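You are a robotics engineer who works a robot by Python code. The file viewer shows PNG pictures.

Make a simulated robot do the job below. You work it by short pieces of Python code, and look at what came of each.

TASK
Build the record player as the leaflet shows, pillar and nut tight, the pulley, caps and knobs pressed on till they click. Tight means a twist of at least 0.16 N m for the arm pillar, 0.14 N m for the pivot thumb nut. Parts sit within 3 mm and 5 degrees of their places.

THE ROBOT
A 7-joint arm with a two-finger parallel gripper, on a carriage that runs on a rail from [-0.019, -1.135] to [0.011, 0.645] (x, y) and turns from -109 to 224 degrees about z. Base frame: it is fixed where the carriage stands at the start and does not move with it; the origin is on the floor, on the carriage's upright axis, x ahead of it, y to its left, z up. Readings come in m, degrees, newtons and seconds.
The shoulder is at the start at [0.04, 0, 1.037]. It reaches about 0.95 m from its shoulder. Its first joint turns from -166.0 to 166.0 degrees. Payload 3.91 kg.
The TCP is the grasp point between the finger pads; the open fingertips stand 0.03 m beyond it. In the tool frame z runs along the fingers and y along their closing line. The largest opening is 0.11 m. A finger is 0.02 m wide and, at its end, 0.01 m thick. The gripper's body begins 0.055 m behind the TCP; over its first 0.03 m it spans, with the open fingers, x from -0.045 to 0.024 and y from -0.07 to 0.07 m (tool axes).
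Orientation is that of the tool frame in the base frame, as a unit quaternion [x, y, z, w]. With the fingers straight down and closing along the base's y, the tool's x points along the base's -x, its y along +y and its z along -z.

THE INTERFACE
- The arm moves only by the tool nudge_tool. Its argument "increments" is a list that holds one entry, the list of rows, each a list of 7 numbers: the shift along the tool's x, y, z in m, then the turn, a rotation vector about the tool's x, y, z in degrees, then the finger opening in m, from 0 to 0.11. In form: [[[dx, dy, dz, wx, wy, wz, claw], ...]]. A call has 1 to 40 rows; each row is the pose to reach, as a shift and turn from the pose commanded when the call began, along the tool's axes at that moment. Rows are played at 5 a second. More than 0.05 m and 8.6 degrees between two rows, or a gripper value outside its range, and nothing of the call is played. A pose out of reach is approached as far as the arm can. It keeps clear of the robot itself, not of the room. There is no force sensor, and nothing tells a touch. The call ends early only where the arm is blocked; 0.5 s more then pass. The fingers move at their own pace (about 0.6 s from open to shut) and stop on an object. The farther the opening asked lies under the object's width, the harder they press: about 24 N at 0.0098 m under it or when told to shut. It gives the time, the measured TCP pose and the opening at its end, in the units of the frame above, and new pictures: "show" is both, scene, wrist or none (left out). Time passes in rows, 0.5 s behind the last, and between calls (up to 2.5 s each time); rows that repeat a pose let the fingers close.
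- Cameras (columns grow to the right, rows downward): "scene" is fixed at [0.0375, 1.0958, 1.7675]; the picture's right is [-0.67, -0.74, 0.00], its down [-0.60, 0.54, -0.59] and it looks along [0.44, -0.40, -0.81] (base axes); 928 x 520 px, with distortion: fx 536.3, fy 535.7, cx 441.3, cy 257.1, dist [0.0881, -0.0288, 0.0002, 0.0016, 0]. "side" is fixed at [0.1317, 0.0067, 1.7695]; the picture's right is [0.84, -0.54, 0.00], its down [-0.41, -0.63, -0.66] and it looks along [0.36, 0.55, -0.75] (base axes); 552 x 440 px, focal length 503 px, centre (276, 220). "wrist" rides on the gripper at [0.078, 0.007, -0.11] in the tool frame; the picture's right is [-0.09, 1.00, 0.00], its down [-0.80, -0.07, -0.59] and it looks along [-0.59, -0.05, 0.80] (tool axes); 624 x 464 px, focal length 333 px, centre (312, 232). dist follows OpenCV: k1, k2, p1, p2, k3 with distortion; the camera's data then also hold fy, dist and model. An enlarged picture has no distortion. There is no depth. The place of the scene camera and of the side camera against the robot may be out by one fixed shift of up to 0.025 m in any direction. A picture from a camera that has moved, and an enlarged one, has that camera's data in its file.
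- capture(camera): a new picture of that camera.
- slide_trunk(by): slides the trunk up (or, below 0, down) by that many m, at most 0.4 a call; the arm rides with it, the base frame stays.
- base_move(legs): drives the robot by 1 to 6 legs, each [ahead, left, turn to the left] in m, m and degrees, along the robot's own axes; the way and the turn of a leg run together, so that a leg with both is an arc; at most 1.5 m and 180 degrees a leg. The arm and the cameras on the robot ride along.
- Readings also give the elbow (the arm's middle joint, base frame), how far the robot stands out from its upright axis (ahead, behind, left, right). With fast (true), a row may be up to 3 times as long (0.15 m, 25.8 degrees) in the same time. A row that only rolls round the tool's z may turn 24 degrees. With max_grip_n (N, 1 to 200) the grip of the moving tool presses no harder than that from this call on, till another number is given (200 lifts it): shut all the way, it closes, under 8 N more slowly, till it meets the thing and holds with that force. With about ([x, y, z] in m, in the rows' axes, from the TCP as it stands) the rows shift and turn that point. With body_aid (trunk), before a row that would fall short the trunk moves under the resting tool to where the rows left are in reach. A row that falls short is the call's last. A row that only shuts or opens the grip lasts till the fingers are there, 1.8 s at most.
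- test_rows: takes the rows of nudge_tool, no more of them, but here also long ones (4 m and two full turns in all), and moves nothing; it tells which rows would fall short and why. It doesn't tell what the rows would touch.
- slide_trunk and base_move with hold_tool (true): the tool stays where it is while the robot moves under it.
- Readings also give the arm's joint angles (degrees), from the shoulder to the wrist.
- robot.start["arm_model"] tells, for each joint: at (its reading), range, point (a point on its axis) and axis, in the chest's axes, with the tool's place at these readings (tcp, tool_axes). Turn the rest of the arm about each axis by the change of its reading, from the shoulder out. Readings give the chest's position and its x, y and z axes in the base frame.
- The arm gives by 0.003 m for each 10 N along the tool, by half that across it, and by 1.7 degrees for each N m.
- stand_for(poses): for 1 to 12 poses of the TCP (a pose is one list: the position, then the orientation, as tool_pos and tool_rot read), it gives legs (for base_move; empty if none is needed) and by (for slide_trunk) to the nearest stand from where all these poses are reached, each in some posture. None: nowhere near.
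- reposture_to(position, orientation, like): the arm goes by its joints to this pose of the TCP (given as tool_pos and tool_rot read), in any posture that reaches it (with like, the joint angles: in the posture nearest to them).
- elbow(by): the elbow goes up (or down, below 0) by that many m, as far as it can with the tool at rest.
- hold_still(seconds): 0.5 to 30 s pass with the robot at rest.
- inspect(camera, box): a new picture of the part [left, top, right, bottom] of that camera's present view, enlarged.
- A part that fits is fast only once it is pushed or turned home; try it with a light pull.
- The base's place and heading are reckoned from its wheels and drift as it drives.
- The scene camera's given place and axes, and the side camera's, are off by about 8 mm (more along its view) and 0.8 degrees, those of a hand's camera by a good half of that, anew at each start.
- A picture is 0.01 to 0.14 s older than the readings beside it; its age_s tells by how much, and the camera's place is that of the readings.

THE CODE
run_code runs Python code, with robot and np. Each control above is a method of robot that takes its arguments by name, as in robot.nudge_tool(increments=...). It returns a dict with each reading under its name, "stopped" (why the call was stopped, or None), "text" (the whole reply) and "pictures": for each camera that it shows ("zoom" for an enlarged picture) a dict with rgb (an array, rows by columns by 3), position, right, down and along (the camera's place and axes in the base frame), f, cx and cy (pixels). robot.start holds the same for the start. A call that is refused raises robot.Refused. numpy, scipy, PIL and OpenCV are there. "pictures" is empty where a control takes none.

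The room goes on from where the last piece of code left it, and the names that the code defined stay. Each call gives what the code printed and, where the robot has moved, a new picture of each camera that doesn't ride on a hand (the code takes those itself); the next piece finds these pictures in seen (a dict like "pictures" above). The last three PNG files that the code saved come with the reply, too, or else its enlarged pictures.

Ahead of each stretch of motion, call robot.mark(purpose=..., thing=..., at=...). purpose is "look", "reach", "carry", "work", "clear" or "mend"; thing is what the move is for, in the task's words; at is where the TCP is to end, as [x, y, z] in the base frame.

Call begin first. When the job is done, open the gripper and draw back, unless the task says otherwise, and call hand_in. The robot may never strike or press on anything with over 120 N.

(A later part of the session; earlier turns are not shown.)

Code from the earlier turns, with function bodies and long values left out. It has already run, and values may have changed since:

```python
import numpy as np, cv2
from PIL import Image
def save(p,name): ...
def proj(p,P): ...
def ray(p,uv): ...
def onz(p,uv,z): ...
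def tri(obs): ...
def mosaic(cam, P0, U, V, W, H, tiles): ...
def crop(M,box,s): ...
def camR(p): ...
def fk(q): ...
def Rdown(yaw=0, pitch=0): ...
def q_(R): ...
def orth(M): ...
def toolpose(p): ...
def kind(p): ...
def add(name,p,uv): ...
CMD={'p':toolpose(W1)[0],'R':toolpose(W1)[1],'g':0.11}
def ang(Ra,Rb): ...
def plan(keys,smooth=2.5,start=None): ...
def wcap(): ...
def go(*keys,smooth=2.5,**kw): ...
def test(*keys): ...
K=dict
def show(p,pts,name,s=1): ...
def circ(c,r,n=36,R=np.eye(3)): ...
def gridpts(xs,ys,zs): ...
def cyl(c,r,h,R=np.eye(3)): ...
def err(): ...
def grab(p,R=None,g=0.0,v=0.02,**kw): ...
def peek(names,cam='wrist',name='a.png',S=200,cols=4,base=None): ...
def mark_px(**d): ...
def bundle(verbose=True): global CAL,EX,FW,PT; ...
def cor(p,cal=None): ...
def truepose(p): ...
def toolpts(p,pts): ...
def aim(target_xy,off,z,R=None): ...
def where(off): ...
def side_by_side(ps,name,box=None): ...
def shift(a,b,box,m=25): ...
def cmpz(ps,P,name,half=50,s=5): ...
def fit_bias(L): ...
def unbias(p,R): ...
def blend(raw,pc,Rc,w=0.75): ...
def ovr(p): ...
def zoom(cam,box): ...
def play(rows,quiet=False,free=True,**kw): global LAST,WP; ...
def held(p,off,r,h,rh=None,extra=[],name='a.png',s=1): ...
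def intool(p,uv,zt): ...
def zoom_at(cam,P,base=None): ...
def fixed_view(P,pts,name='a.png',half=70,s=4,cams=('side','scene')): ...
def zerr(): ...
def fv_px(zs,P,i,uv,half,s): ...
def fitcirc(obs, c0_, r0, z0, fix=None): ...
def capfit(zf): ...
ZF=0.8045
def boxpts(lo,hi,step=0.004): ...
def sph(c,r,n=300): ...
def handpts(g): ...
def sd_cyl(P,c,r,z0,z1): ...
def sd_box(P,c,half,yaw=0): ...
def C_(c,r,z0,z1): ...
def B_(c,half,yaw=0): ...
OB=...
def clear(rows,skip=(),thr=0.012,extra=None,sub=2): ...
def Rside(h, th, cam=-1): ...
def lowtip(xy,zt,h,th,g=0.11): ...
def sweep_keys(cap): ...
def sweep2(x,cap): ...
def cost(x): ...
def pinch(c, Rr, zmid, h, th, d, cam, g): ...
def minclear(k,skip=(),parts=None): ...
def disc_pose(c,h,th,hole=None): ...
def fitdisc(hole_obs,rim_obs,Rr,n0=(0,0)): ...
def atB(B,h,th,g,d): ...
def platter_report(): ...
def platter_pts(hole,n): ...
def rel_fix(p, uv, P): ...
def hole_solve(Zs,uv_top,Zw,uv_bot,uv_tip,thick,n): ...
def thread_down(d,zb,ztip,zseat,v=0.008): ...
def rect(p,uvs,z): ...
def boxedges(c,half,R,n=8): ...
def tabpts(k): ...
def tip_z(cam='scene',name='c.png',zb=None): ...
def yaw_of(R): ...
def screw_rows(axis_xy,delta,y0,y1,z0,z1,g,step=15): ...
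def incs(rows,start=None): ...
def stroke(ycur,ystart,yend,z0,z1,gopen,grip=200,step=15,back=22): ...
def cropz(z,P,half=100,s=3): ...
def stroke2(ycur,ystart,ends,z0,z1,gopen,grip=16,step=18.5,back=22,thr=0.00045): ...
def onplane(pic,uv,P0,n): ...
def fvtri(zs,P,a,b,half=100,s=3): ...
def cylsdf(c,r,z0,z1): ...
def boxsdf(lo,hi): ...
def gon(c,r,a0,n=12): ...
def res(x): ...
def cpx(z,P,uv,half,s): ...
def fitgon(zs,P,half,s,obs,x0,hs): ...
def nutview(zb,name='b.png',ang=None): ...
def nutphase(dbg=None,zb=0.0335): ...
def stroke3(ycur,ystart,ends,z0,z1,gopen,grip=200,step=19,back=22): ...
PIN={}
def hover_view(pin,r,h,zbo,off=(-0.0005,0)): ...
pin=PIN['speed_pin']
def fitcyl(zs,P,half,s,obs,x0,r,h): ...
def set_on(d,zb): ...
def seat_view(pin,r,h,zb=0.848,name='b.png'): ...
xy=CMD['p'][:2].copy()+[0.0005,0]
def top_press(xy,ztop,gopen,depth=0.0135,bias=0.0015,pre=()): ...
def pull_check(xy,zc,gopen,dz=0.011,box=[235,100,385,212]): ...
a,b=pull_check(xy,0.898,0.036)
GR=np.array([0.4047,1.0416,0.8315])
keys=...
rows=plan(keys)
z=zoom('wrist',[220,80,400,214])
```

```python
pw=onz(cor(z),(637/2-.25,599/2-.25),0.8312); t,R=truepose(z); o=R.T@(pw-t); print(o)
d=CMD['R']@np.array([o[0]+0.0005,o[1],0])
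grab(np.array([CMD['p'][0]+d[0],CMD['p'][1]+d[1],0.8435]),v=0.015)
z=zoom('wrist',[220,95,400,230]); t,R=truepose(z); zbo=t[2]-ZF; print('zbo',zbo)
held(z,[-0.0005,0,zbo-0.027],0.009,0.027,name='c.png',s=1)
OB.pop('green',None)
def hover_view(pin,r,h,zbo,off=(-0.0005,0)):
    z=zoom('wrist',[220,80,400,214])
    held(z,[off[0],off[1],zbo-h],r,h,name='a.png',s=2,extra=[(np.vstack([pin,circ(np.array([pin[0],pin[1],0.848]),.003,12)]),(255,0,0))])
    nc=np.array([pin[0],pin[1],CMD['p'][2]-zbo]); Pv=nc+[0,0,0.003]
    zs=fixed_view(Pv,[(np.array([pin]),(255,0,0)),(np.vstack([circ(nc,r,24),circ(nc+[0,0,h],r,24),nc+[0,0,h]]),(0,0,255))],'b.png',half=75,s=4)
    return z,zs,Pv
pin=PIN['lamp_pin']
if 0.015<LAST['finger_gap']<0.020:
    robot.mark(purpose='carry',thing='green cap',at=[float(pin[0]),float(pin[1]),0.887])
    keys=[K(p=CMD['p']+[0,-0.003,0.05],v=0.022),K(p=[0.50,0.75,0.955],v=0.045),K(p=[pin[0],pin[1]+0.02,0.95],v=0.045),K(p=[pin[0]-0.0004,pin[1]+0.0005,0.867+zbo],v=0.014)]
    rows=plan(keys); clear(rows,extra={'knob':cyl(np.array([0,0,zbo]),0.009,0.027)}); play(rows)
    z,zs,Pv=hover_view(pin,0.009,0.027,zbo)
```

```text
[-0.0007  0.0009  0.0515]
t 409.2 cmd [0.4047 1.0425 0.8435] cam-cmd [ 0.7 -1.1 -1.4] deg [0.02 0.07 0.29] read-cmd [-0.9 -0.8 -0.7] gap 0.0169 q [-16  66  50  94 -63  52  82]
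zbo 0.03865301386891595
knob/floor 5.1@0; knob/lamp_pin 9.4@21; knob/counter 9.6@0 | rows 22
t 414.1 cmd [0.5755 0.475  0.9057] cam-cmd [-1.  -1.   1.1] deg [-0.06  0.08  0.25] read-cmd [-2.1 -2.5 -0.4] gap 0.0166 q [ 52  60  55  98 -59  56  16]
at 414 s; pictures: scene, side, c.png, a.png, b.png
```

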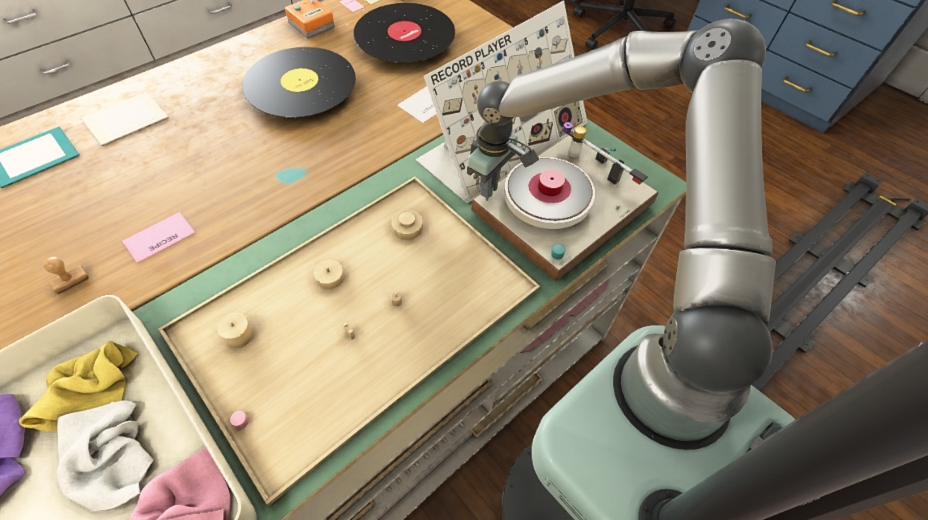

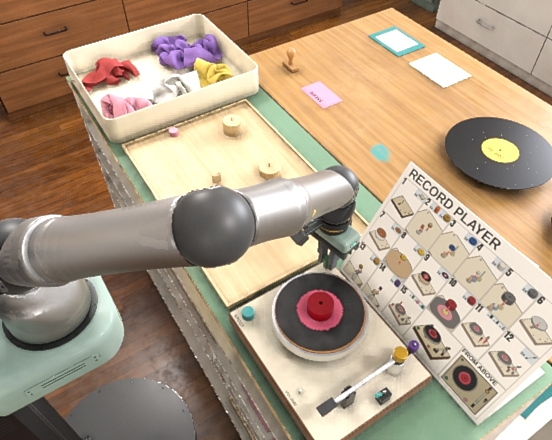

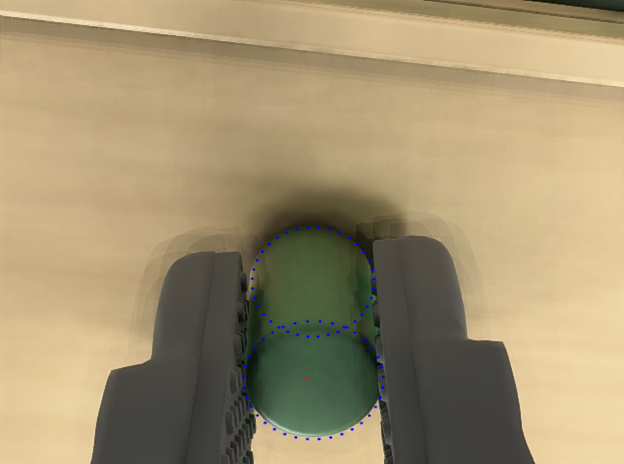

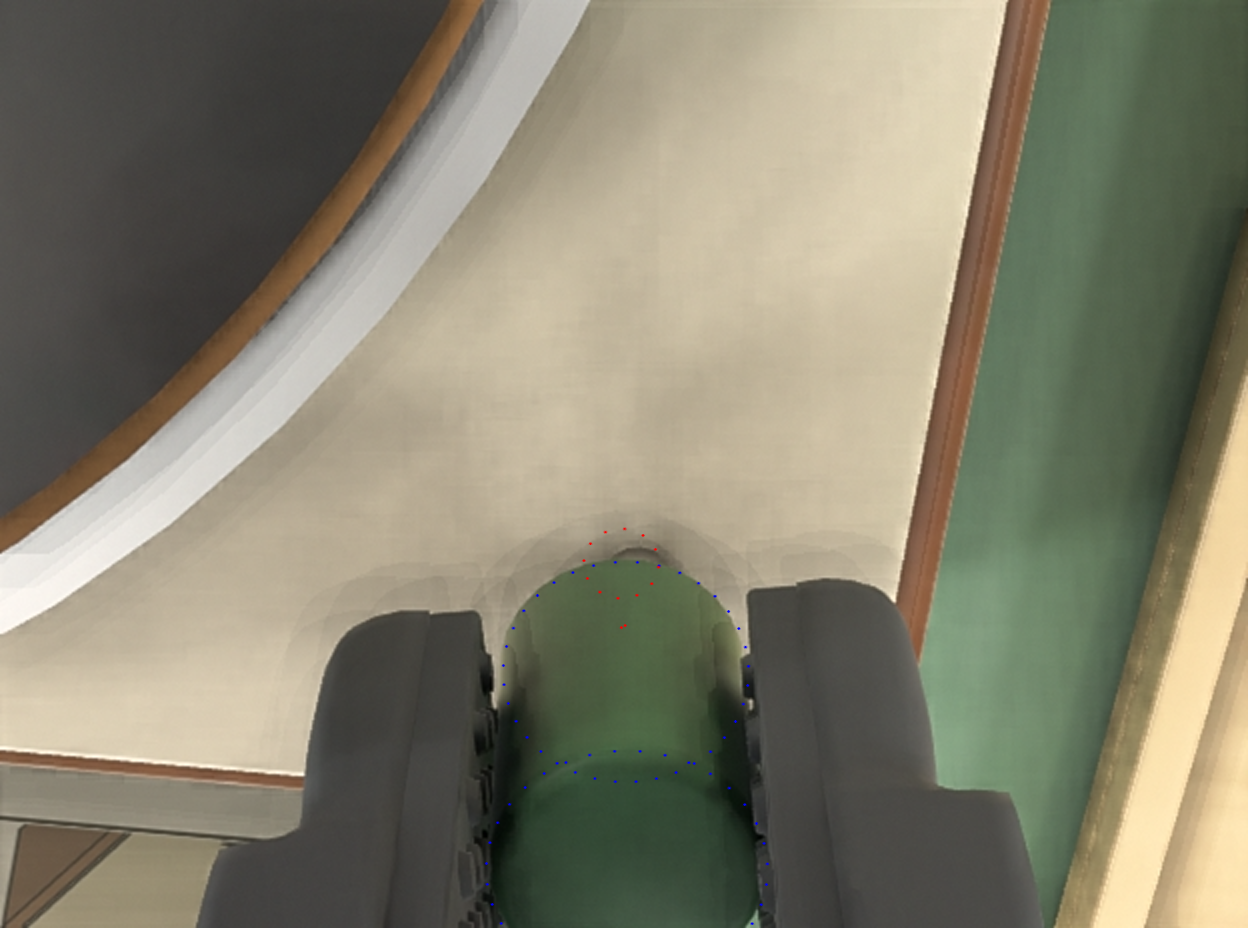

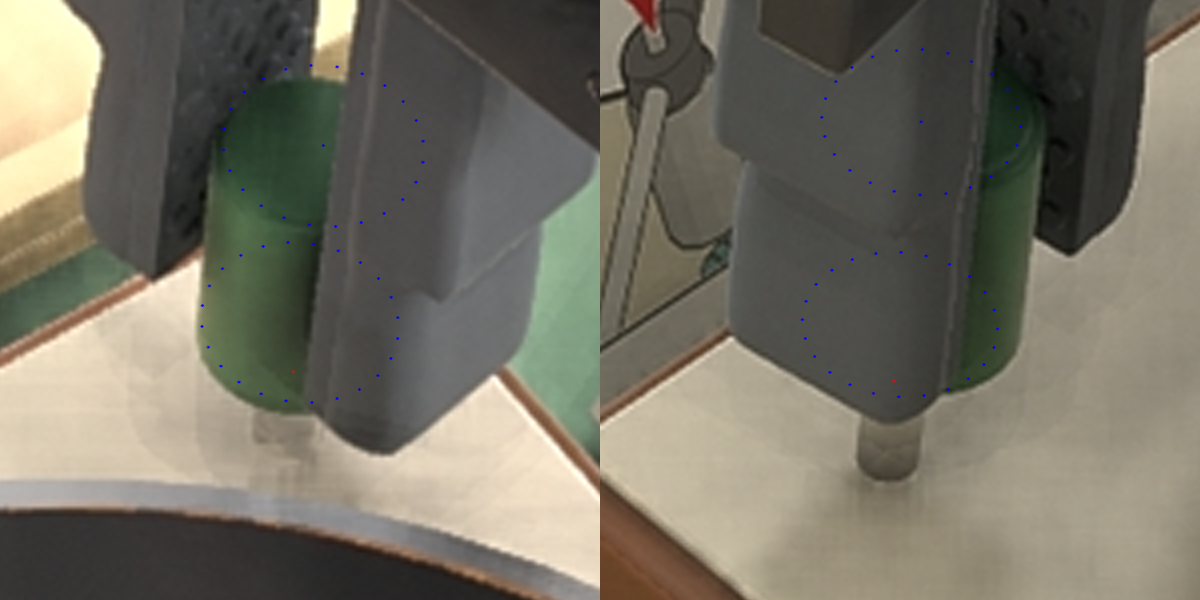

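```python
obs=[(1,q) for q in [(952,393),(985,384),(1010,363),(1021,320),(1031,230),(1042,140),(1030,92),(1005,71)]]+[(0,q) for q in [(215,150),(206,240),(197,325),(208,368),(240,400),(290,413),(235,103),(275,83),(320,79)]]
xk=fitcyl(zs,Pv,75,4,obs,Pv-[0,0,0.003],0.009,0.027); print('corr',np.round((pin-xk)*1000,1))
t,R=truepose(z)
pb=intool(z,(637/2-.25,547/2-.25),zbo+xk[2]-0.848)-[0.003,0,0]; kb=intool(z,(625/2-.25,559/2-.25),zbo)-[0.009,0,0]; print(np.round(pb*1000,1),np.round(kb*1000,1),np.round(R@(pb-kb)*1000,1))
```

```text
[0.5741 0.4734 0.8681] [-0.3 -0.8 -1.  -0.3  0.5  0.2  0.9  0.6  0.7  0.4  1.   0.9 -0.1 -0.2 -0.1  0.3  0.1]
corr [ 1.8  1.1 -8.8]
[-2.7  1.  58.7] [-0.4  0.7 38.7] [  2.3   0.7 -20.1]
at 414 s; pictures: none, as the robot has not moved
```

```python
set_on((0.0019,0.0012),xk[2])
zs,Pv=seat_view(pin,0.009,0.027)
z=zoom('wrist',[220,80,400,214]); Image.fromarray(z['rgb']).save('a.png')
```

```text
t 415.4 cmd [0.5774 0.4762 0.8906] cam-cmd [-0.6 -0.9 -0.3] deg [-0.1  0.3  0.1] read-cmd [-1.  -0.7 -0.3] gap 0.0166 q [ 51  62  54  97 -60  55  16]
zerr -0.00027739877417908845
t 416.4 cmd [0.5774 0.4762 0.8841] cam-cmd [-1.4 -0.5  3.3] deg [-0.21  0.16  0.21] read-cmd [-1.  -1.3  3.4] gap 0.0166 q [ 51  62  53  97 -60  55  17]
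zerr 0.0033570654233667733
at 416 s; pictures: scene, side, b.png, a.png
```

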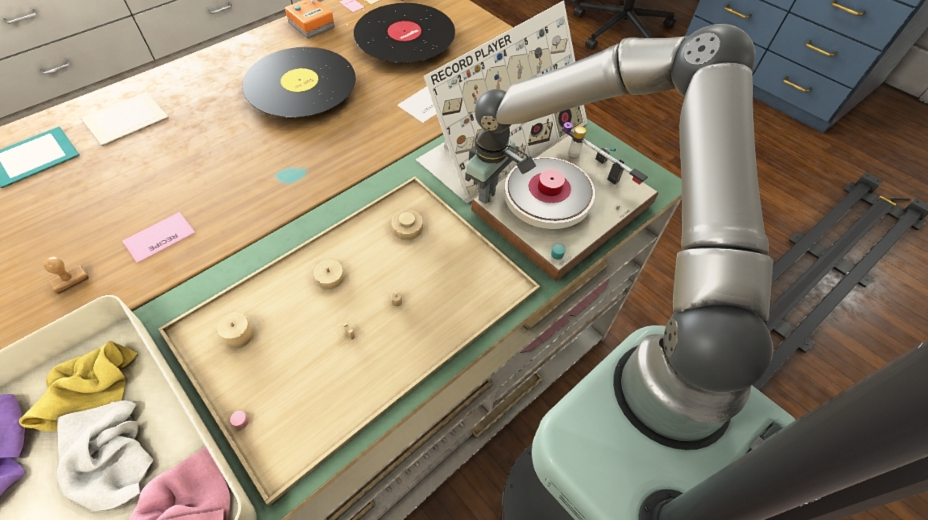

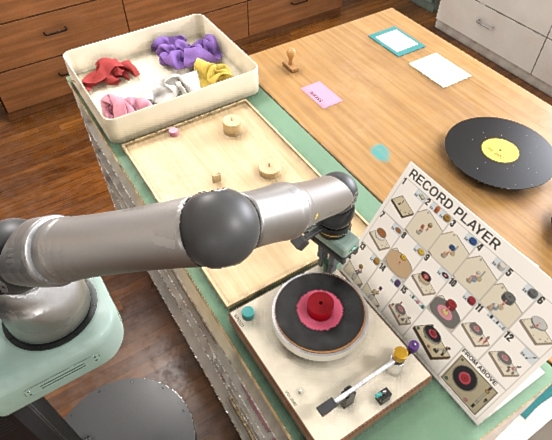

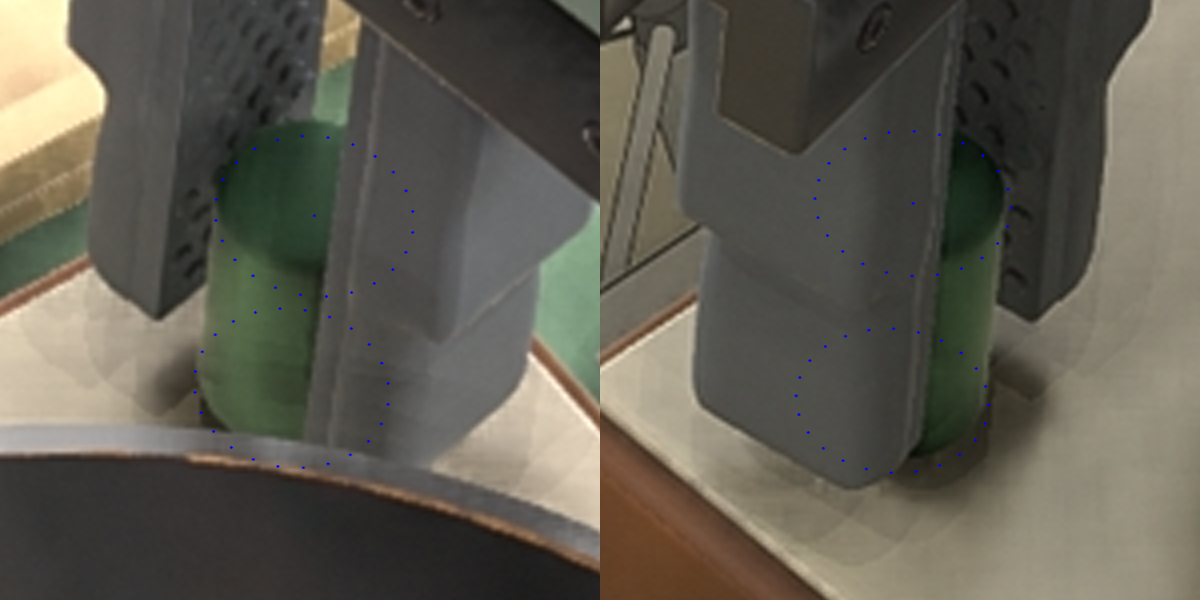

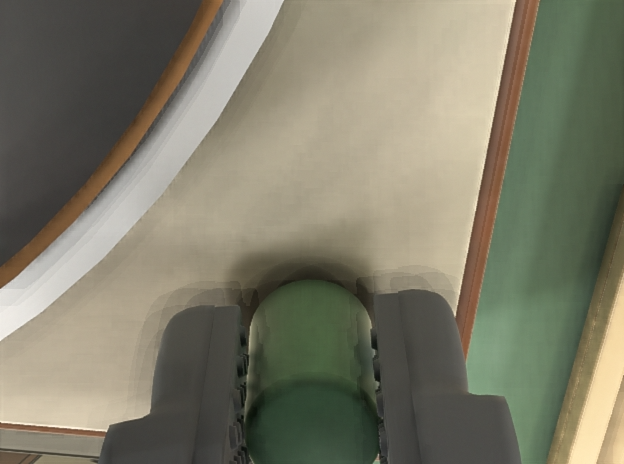

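```python
xy=CMD['p'][:2].copy()
robot.mark(purpose='work',thing='green cap',at=[float(xy[0]),float(xy[1]),0.907])
zc=top_press(xy,0.8778,0.028,depth=0.0153); e=zerr(); print('zerr',e)
zs,Pv=seat_view(pin,0.009,0.027,name='c.png')
if zc is not None:
    a,b=pull_check(xy,CMD['p'][2]+e,0.028,dz=0.012)
    Image.fromarray(np.hstack([a['rgb'],b['rgb']])).save('a.png')
    zs,Pv=seat_view(pin,0.009,0.027)
```

```text
t 420.4 cmd [0.5774 0.4762 0.892 ] cam-cmd [ 0.4  0.  15.9] deg [-0.21 -0.08  0.15] read-cmd [-0.2  0.5 17.2] gap 0.0001 q [ 52  61  56  97 -60  57  16]
zerr 0.01647930458260986
t 423.9 cmd [0.5774 0.4762 0.8965] cam-cmd [-0.5 -0.2 -1.1] deg [-0.13  0.26  0.11] read-cmd [-1.4 -1.4 -1.3] gap 0.0171 q [ 51  61  54  97 -60  56  16]
t 424.8 cmd [0.5774 0.4762 0.9015] cam-cmd [-0.9 -0.6 -2.2] deg [-0.13  0.13  0.23] read-cmd [-0.4  0.1 -1.1] gap 0.0172 q [ 51  61  54  97 -59  56  16]
at 425 s; pictures: scene, side, c.png, a.png, b.png
```

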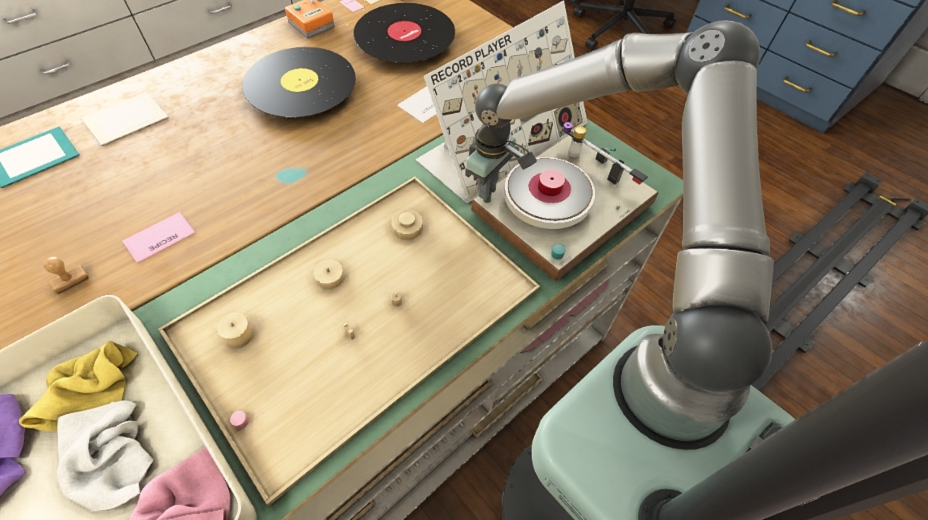

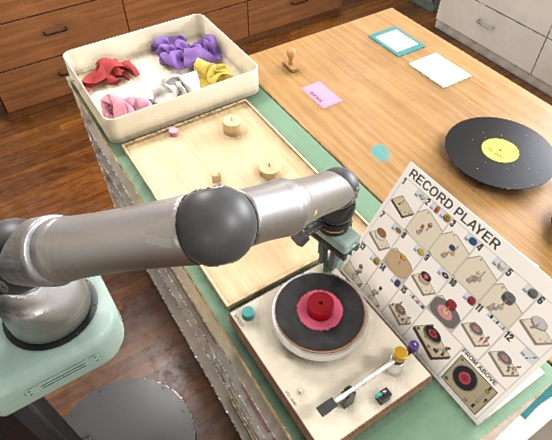

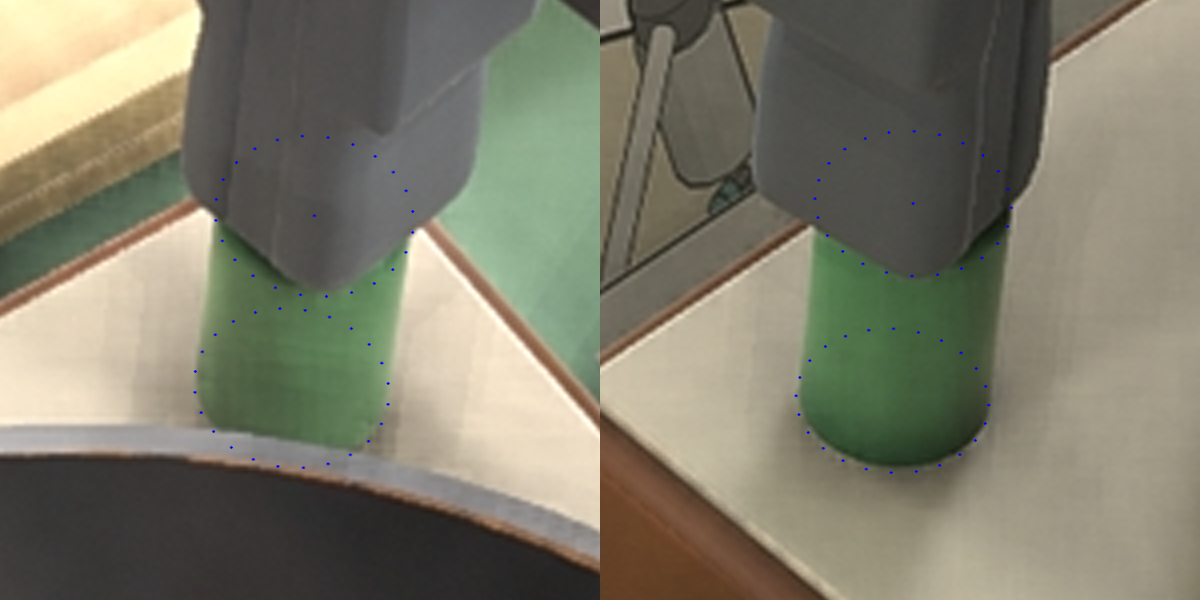

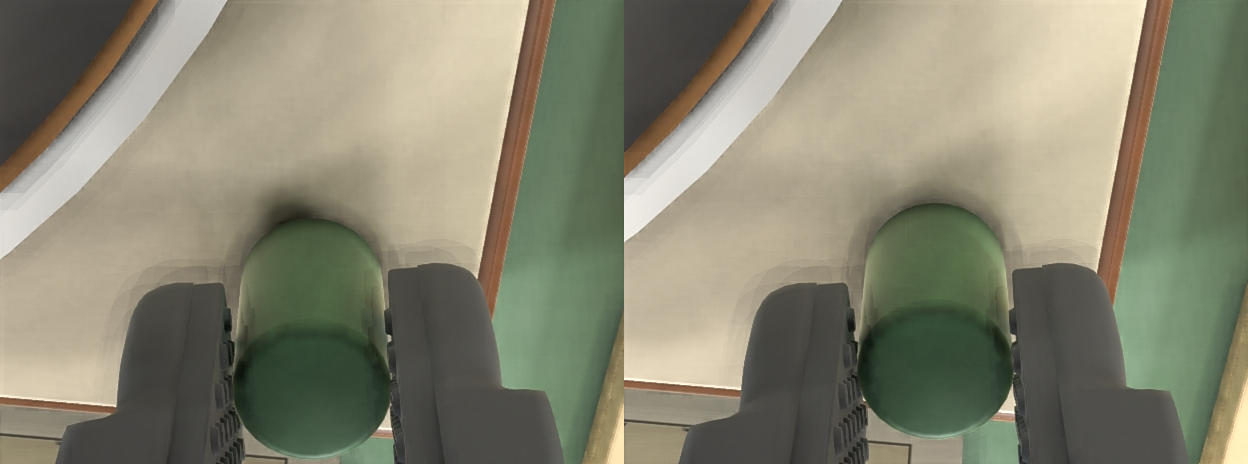

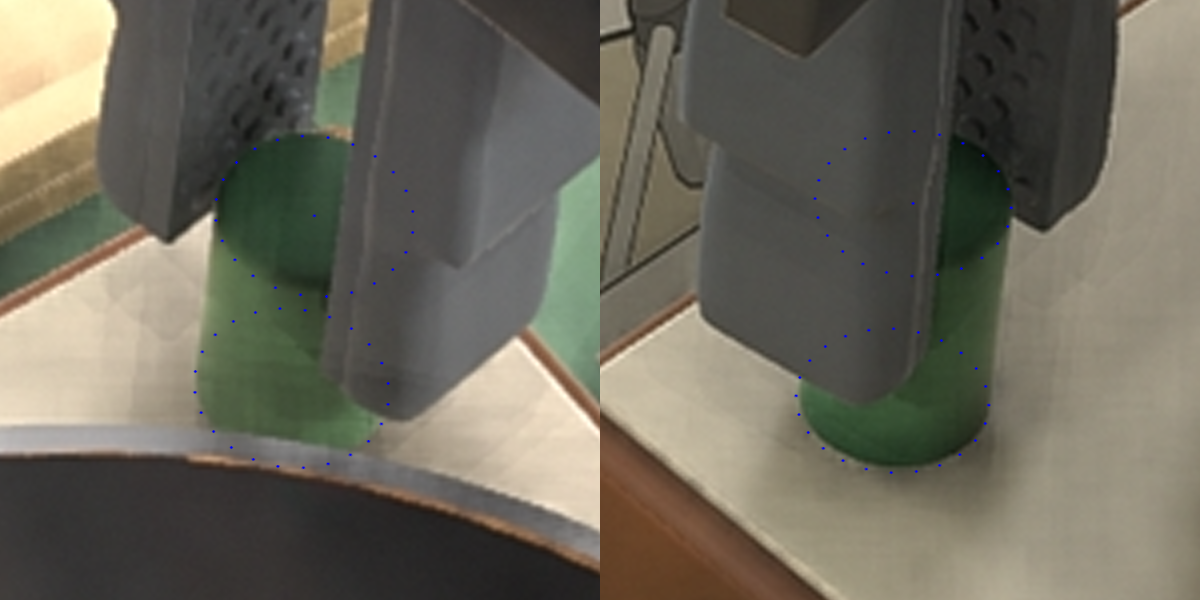

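```python
OB['green3']=cylsdf(PIN['lamp_pin'],0.009,0.848,0.876); OB.pop('lamp_pin',None)
PK=np.array([0.5144,1.1308,0.822])
robot.mark(purpose='clear',thing='green cap',at=[float(xy[0]),float(xy[1]),0.935])
keys=[K(g=0.028,hold=1.3),K(p=[xy[0],xy[1]+0.002,0.935],v=0.02),K(p=[0.55,0.80,0.96],R=Rdown(55),g=0.04,v=0.045),K(p=[PK[0],PK[1]-0.02,0.935],R=Rdown(90),v=0.045),K(p=[PK[0],PK[1],0.874],v=0.02)]
rows=plan(keys); clear(rows[2:]+[(np.array([PK[0],PK[1],0.8385]),Rdown(90),0.04)]); print(robot.test_rows(increments=incs(rows))['text'][:200])
robot.mark(purpose='reach',thing='pink knob',at=[float(PK[0]),float(PK[1]),0.839])
play(rows,max_grip_n=200)
z=zoom('wrist',[220,80,400,214])
show(z,[(np.vstack([circ(PK,.013,24),PK,circ(np.array([PK[0],PK[1],ZF]),.013,24)]),(255,0,0))],'a.png',s=2)
zq=fixed_view(np.array([0.5144,1.17,0.9]),[],'b.png',half=200,s=1.5)
```

```text
f+/floor 4.0@21; f-/floor 4.0@21; f-/pink 7.3@21; box/basket 7.4@21; f+/pink 7.7@21; f-/green3 8.1@0; f+/counter 8.5@21; f-/counter 8.5@21; f+/green3 10.4@0 | rows 22
every row is in reach
t 429.9 cmd [0.5144 1.1308 0.874 ] cam-cmd [-1.  -0.2  0.4] deg [ 0.02  0.27 -0.19] read-cmd [-1.3 -1.1  0.4] gap 0.0397 q [-25  81  63  55 -66  74 -17]
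at 430 s; pictures: scene, side, a.png, b.png
```

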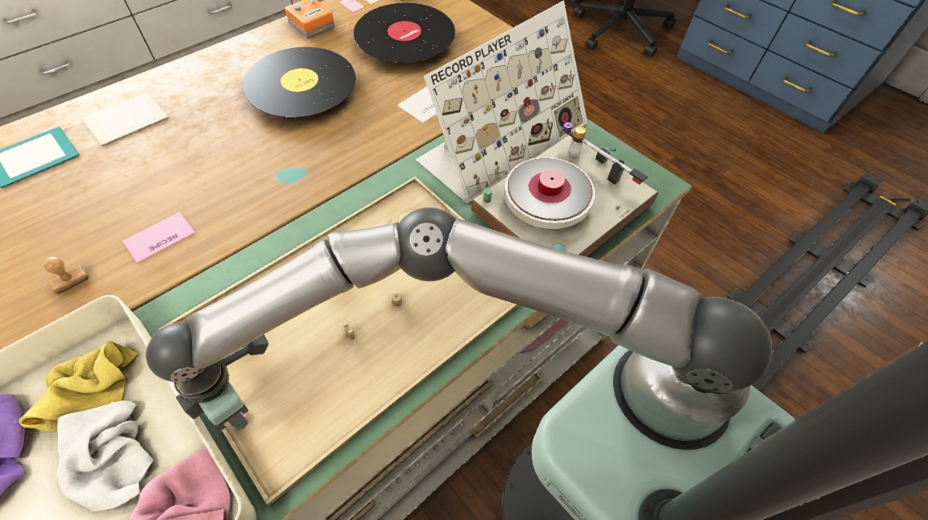

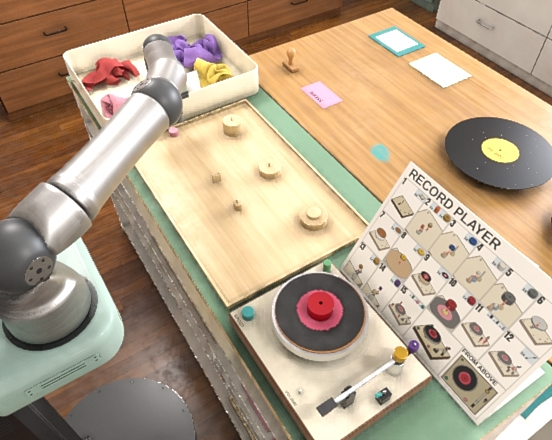

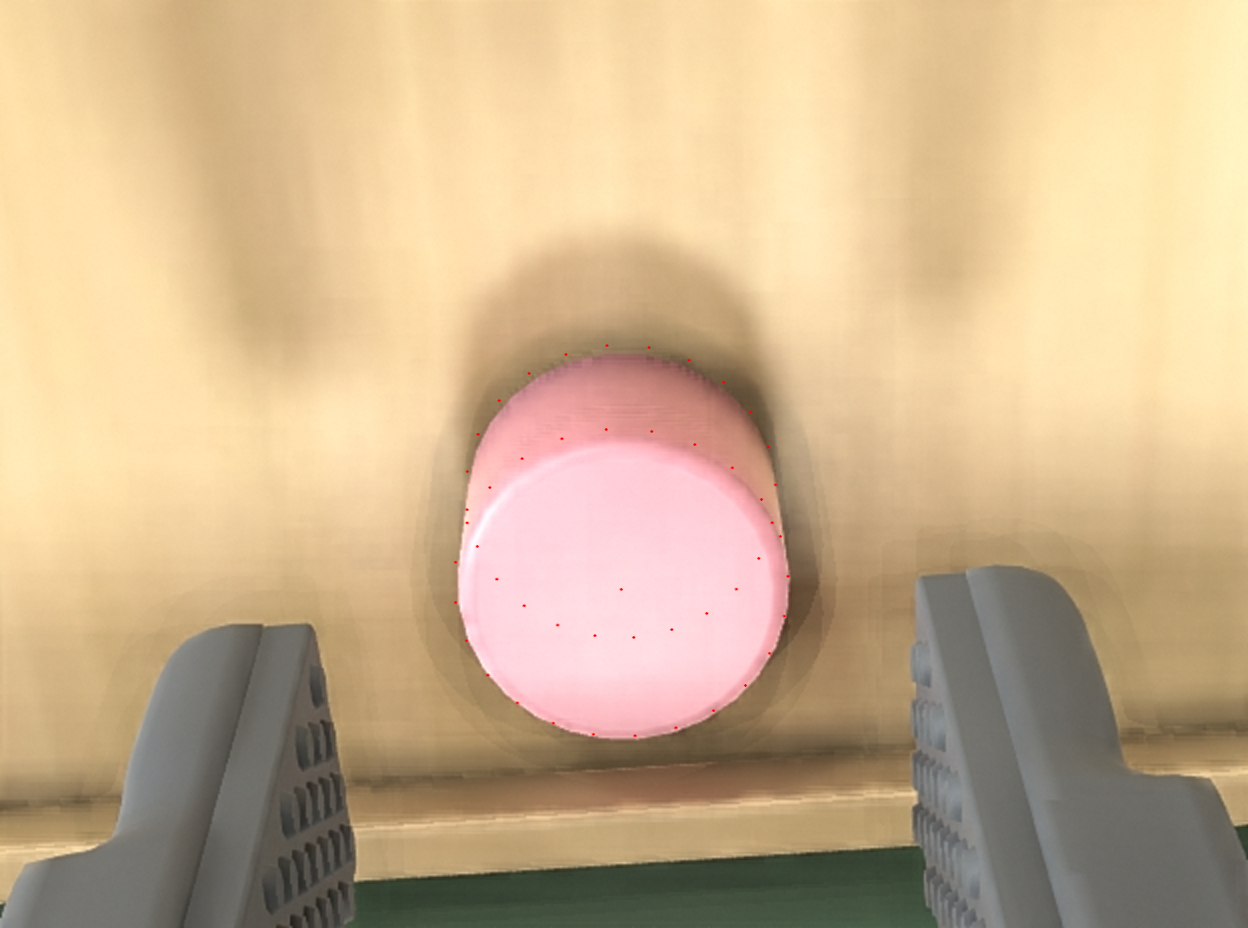

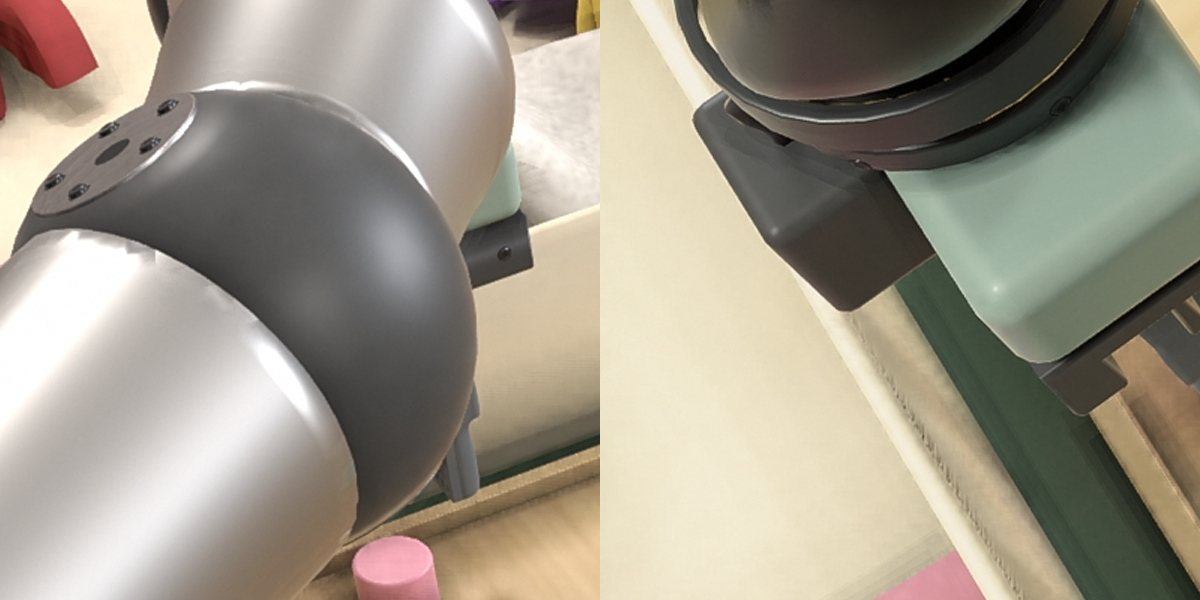

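```python
pw=onz(cor(z),(624/2-.25,594/2-.25),0.8218); t,R=truepose(z); o=R.T@(pw-t); print(o)
d=CMD['R']@np.array([o[0]+0.0008,o[1],0])
grab(np.array([CMD['p'][0]+d[0],CMD['p'][1]+d[1],0.840]),v=0.014)
z=zoom('wrist',[220,95,400,230]); t,R=truepose(z); zbo=t[2]-ZF; print('zbo',zbo)
held(z,[-0.0005,0,zbo-0.0177],0.013,0.0177,name='c.png',s=1)
OB.pop('pink',None)
pin=PIN['vol_pin']
if 0.023<LAST['finger_gap']<0.028:
    robot.mark(purpose='carry',thing='pink knob',at=[float(pin[0]),float(pin[1]),0.884])
    keys=[K(p=CMD['p']+[0,-0.006,0.05],v=0.022),K(p=[0.42,0.80,0.955],v=0.048),K(p=[0.372,0.48,0.96],v=0.048),K(p=[pin[0],pin[1]+0.02,0.955],v=0.04),K(p=[pin[0],pin[1]+0.0005,0.876+zbo],v=0.014)]
    rows=plan(keys); clear(rows,extra={'knob':cyl(np.array([0,0,zbo]),0.013,0.0177)}); print(robot.test_rows(increments=incs(rows))['text'][:200]); play(rows)
    z,zs,Pv=hover_view(pin,0.013,0.0177,zbo)
```

```text
[-0.0006 -0.0001  0.0523]
t 431.5 cmd [0.5145 1.1306 0.84  ] cam-cmd [-1.9 -1.  -1.3] deg [ 0.11  0.3  -0.16] read-cmd [-1.4 -1.4 -0.2] gap 0.0249 q [-25  84  62  53 -68  72 -17]
zbo 0.035179520613256576
knob/floor 5.1@0; knob/counter 9.6@0; f+/floor 10.3@0; f-/floor 10.3@0; knob/rimL 11.1@0 | rows 27
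every row is in reach
t 437.2 cmd [0.3693 0.2812 0.9112] cam-cmd [-0.6  0.1 -0.1] deg [ 0.14  0.32 -0.17] read-cmd [-1.2 -0.6 -0.5] gap 0.0249 q [ 96  65  69 114 -74  63 -81]
at 437 s; pictures: scene, side, c.png, a.png, b.png
```

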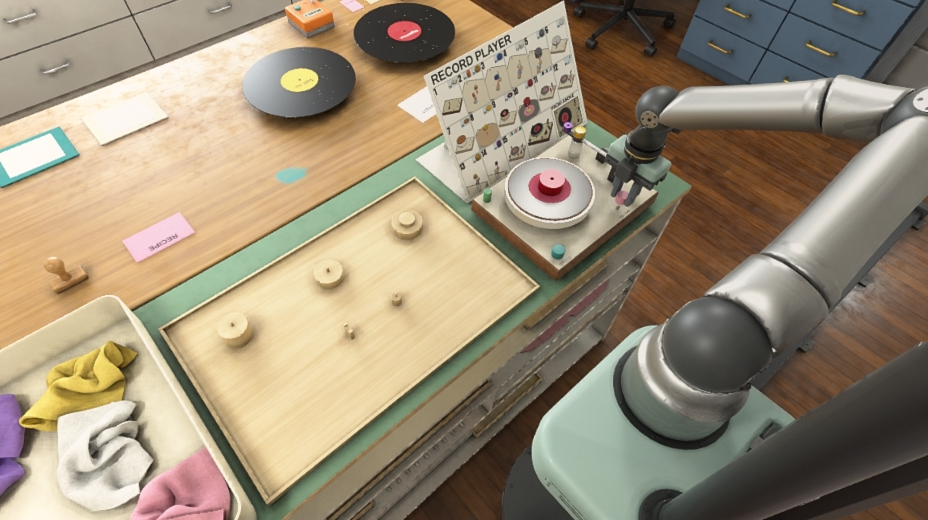

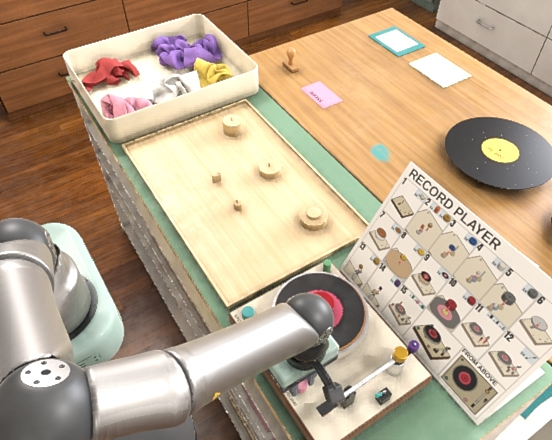

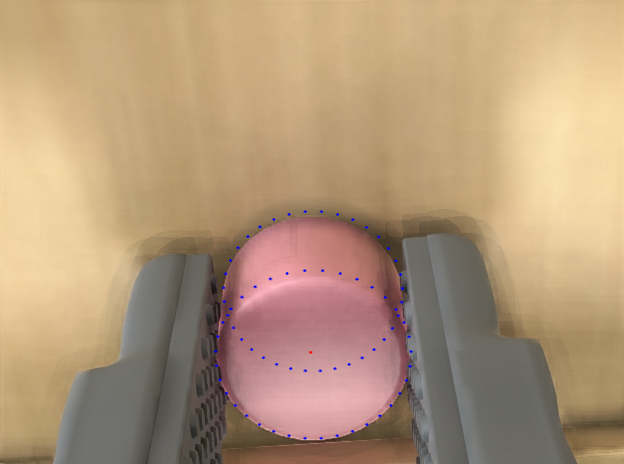

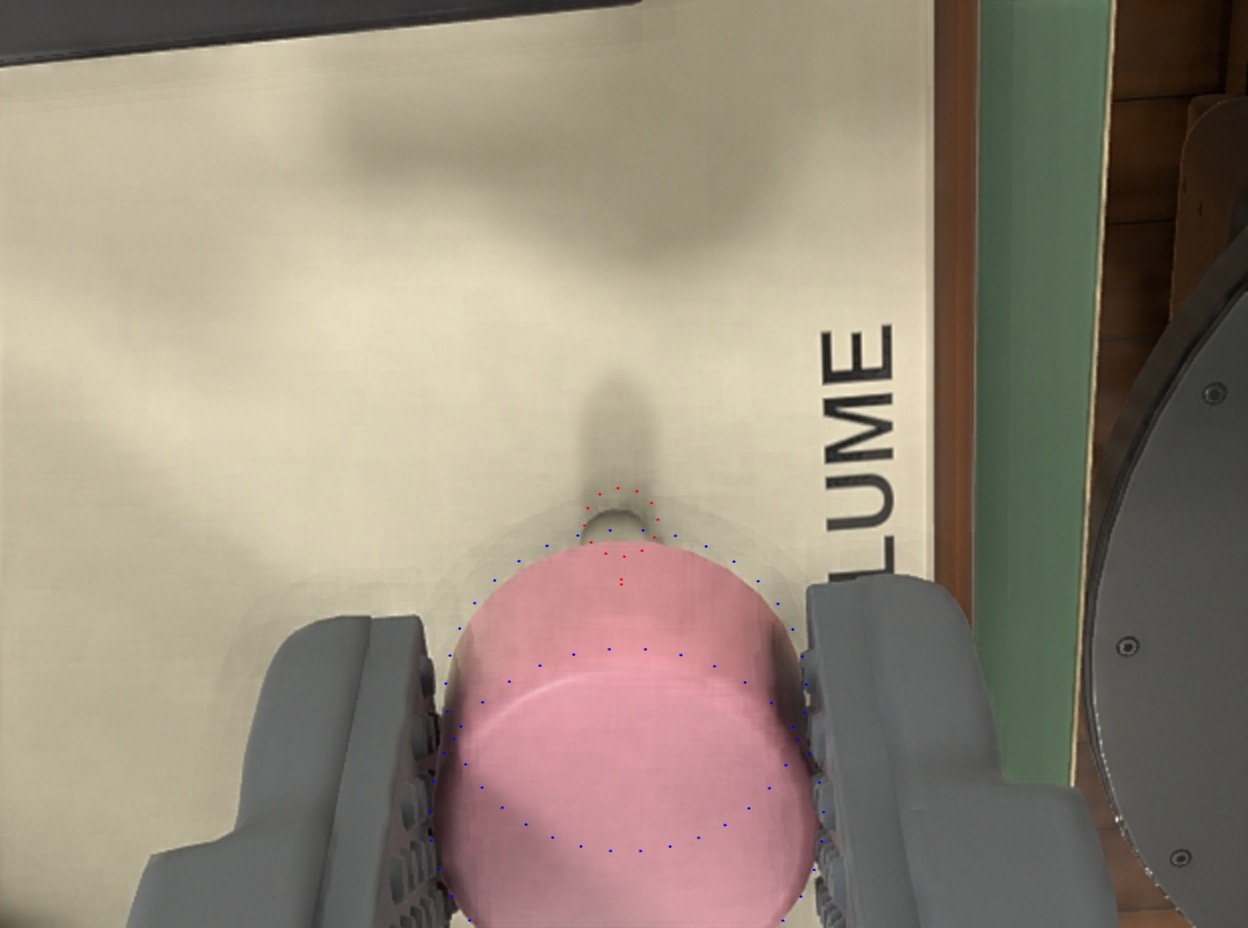

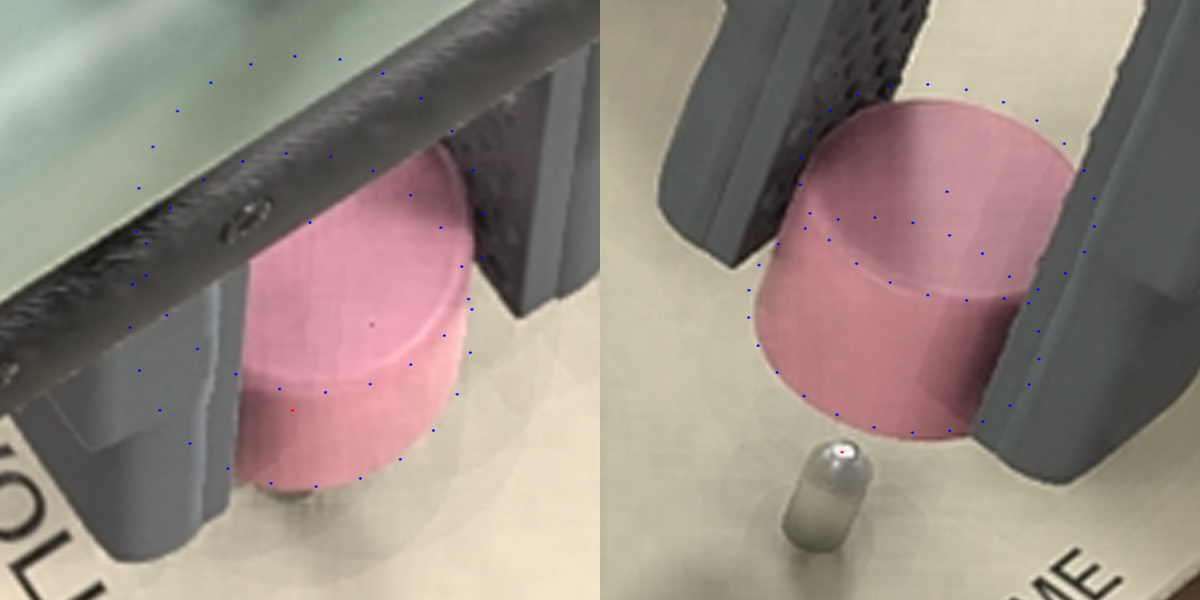

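```python
obs=[(1,q) for q in [(754,310),(775,245),(765,360),(810,402),(870,432),(930,441),(830,132),(880,105),(940,99),(1010,113),(1060,150)]]+[(0,q) for q in [(473,240),(464,340),(450,402),(410,455),(360,480),(300,491),(245,482),(465,185),(445,145)]]
xk=fitcyl(zs,Pv,75,4,obs,Pv-[0,0,0.003],0.013,0.0177); print('corr',np.round((pin-xk)*1000,1))
t,R=truepose(z)
pb=intool(z,(617/2-.25,509/2-.25),zbo+xk[2]-0.848)-[0.003,0,0]; kb=intool(z,(624/2-.25,541/2-.25),zbo)-[0.013,0,0]; print(np.round(pb*1000,1),np.round(kb*1000,1),np.round(R@(pb-kb)*1000,1))
```

```text
[0.3685 0.2807 0.8757] [-0.4  0.   0.6  0.7 -0.4 -0.5 -0.7  0.1  0.3 -0.2 -0.4  0.7 -0.1  0.2  0.4 -0.9 -0.5 -0.   1.   0.2]
corr [  0.8  -0.  -17.2]
[-1.2 -0.4 62.9] [-1.4  0.9 35.2] [  1.3  -0.2 -27.7]
at 437 s; pictures: none, as the robot has not moved
```

```python
set_on((0.0008,0.0),xk[2])
zs,Pv=seat_view(pin,0.013,0.0177)
z=zoom('wrist',[220,80,400,214]); Image.fromarray(z['rgb']).save('a.png')
```

```text
t 438.9 cmd [0.3701 0.2812 0.8884] cam-cmd [-0.4 -0.9  0.8] deg [ 0.09  0.29 -0.21] read-cmd [0.3 0.1 0.7] gap 0.0249 q [ 95  67  67 114 -76  61 -80]
zerr 0.0007630282278040357
t 439.8 cmd [0.3701 0.2812 0.8819] cam-cmd [-0.4  0.3  1.9] deg [ 0.03  0.3  -0.17] read-cmd [0.3 0.1 3. ] gap 0.0249 q [ 95  67  66 114 -76  60 -80]
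zerr 0.002357194936875651
at 440 s; pictures: scene, side, b.png, a.png
```

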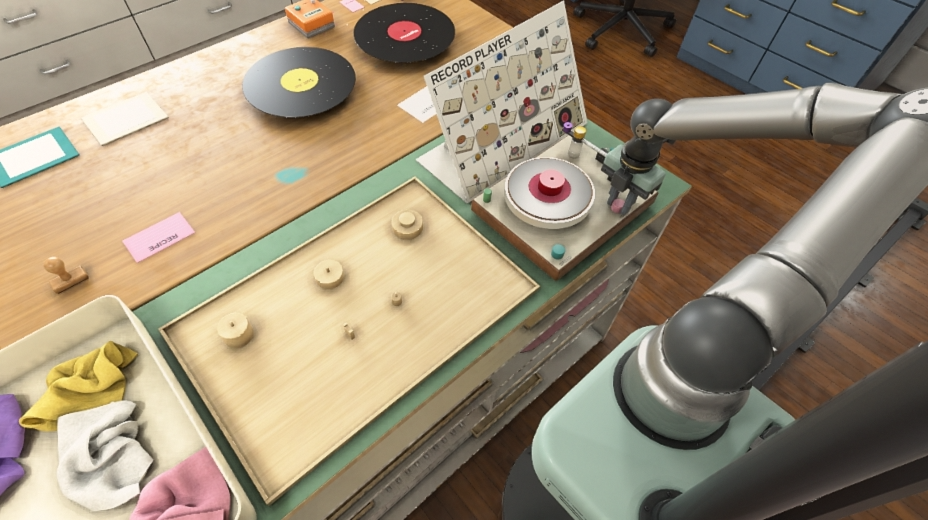

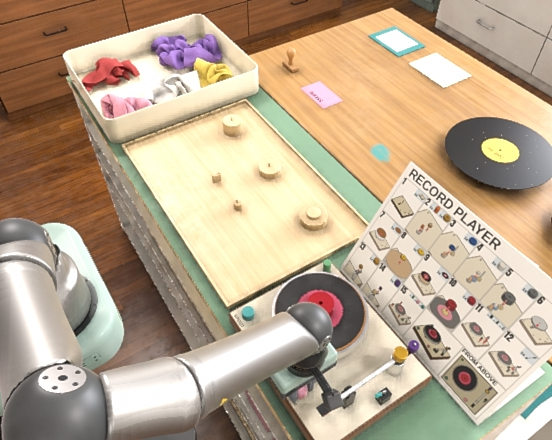

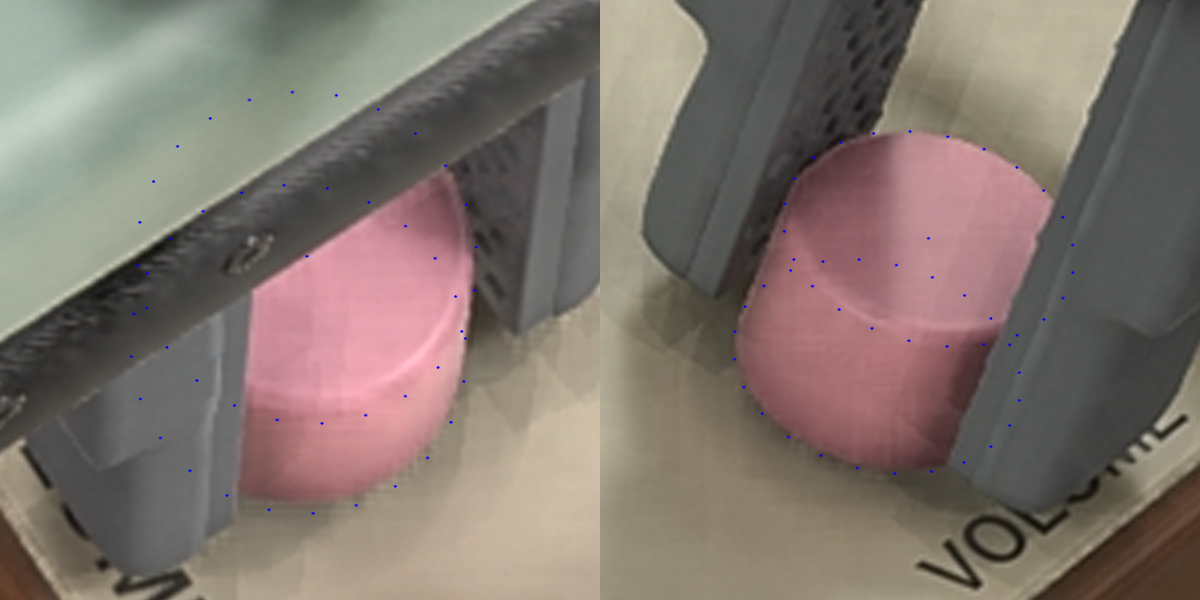

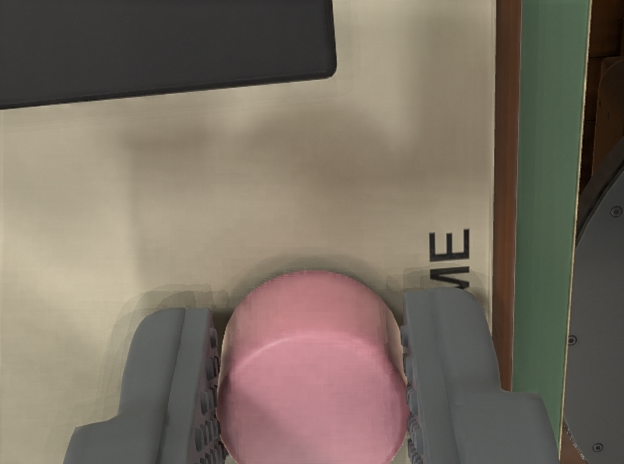

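```python
xy=CMD['p'][:2].copy()
robot.mark(purpose='work',thing='pink knob',at=[float(xy[0]),float(xy[1]),0.898])
zc=top_press(xy,0.8675,0.036,depth=0.0148); e=zerr(); print('zerr',e)
zs,Pv=seat_view(pin,0.013,0.0177,name='c.png')
if zc is not None:
    a,b=pull_check(xy,CMD['p'][2]+e,0.036,dz=0.0115)
    Image.fromarray(np.hstack([a['rgb'],b['rgb']])).save('a.png')
    zs,Pv=seat_view(pin,0.013,0.0177)
```

```text
t 443.7 cmd [0.3701 0.2812 0.8822] cam-cmd [-0.2 -0.4 14.9] deg [-0.07  0.13 -0.22] read-cmd [-0.2 -0.3 16.1] gap 0.0 q [ 95  66  68 114 -75  61 -80]
zerr 0.015432923957009917
t 446.8 cmd [0.3701 0.2812 0.8861] cam-cmd [ 0.  -0.6 -0.3] deg [ 0.16  0.29 -0.2 ] read-cmd [-0.3 -1.6  0.5] gap 0.0253 q [ 95  67  67 114 -76  61 -80]
t 447.6 cmd [0.3701 0.2812 0.8911] cam-cmd [-1.  -1.6 -1.7] deg [ 0.02  0.25 -0.2 ] read-cmd [-0.5  0.4 -1.3] gap 0.0259 q [ 95  67  67 114 -76  61 -80]
at 448 s; pictures: scene, side, c.png, a.png, b.png
```

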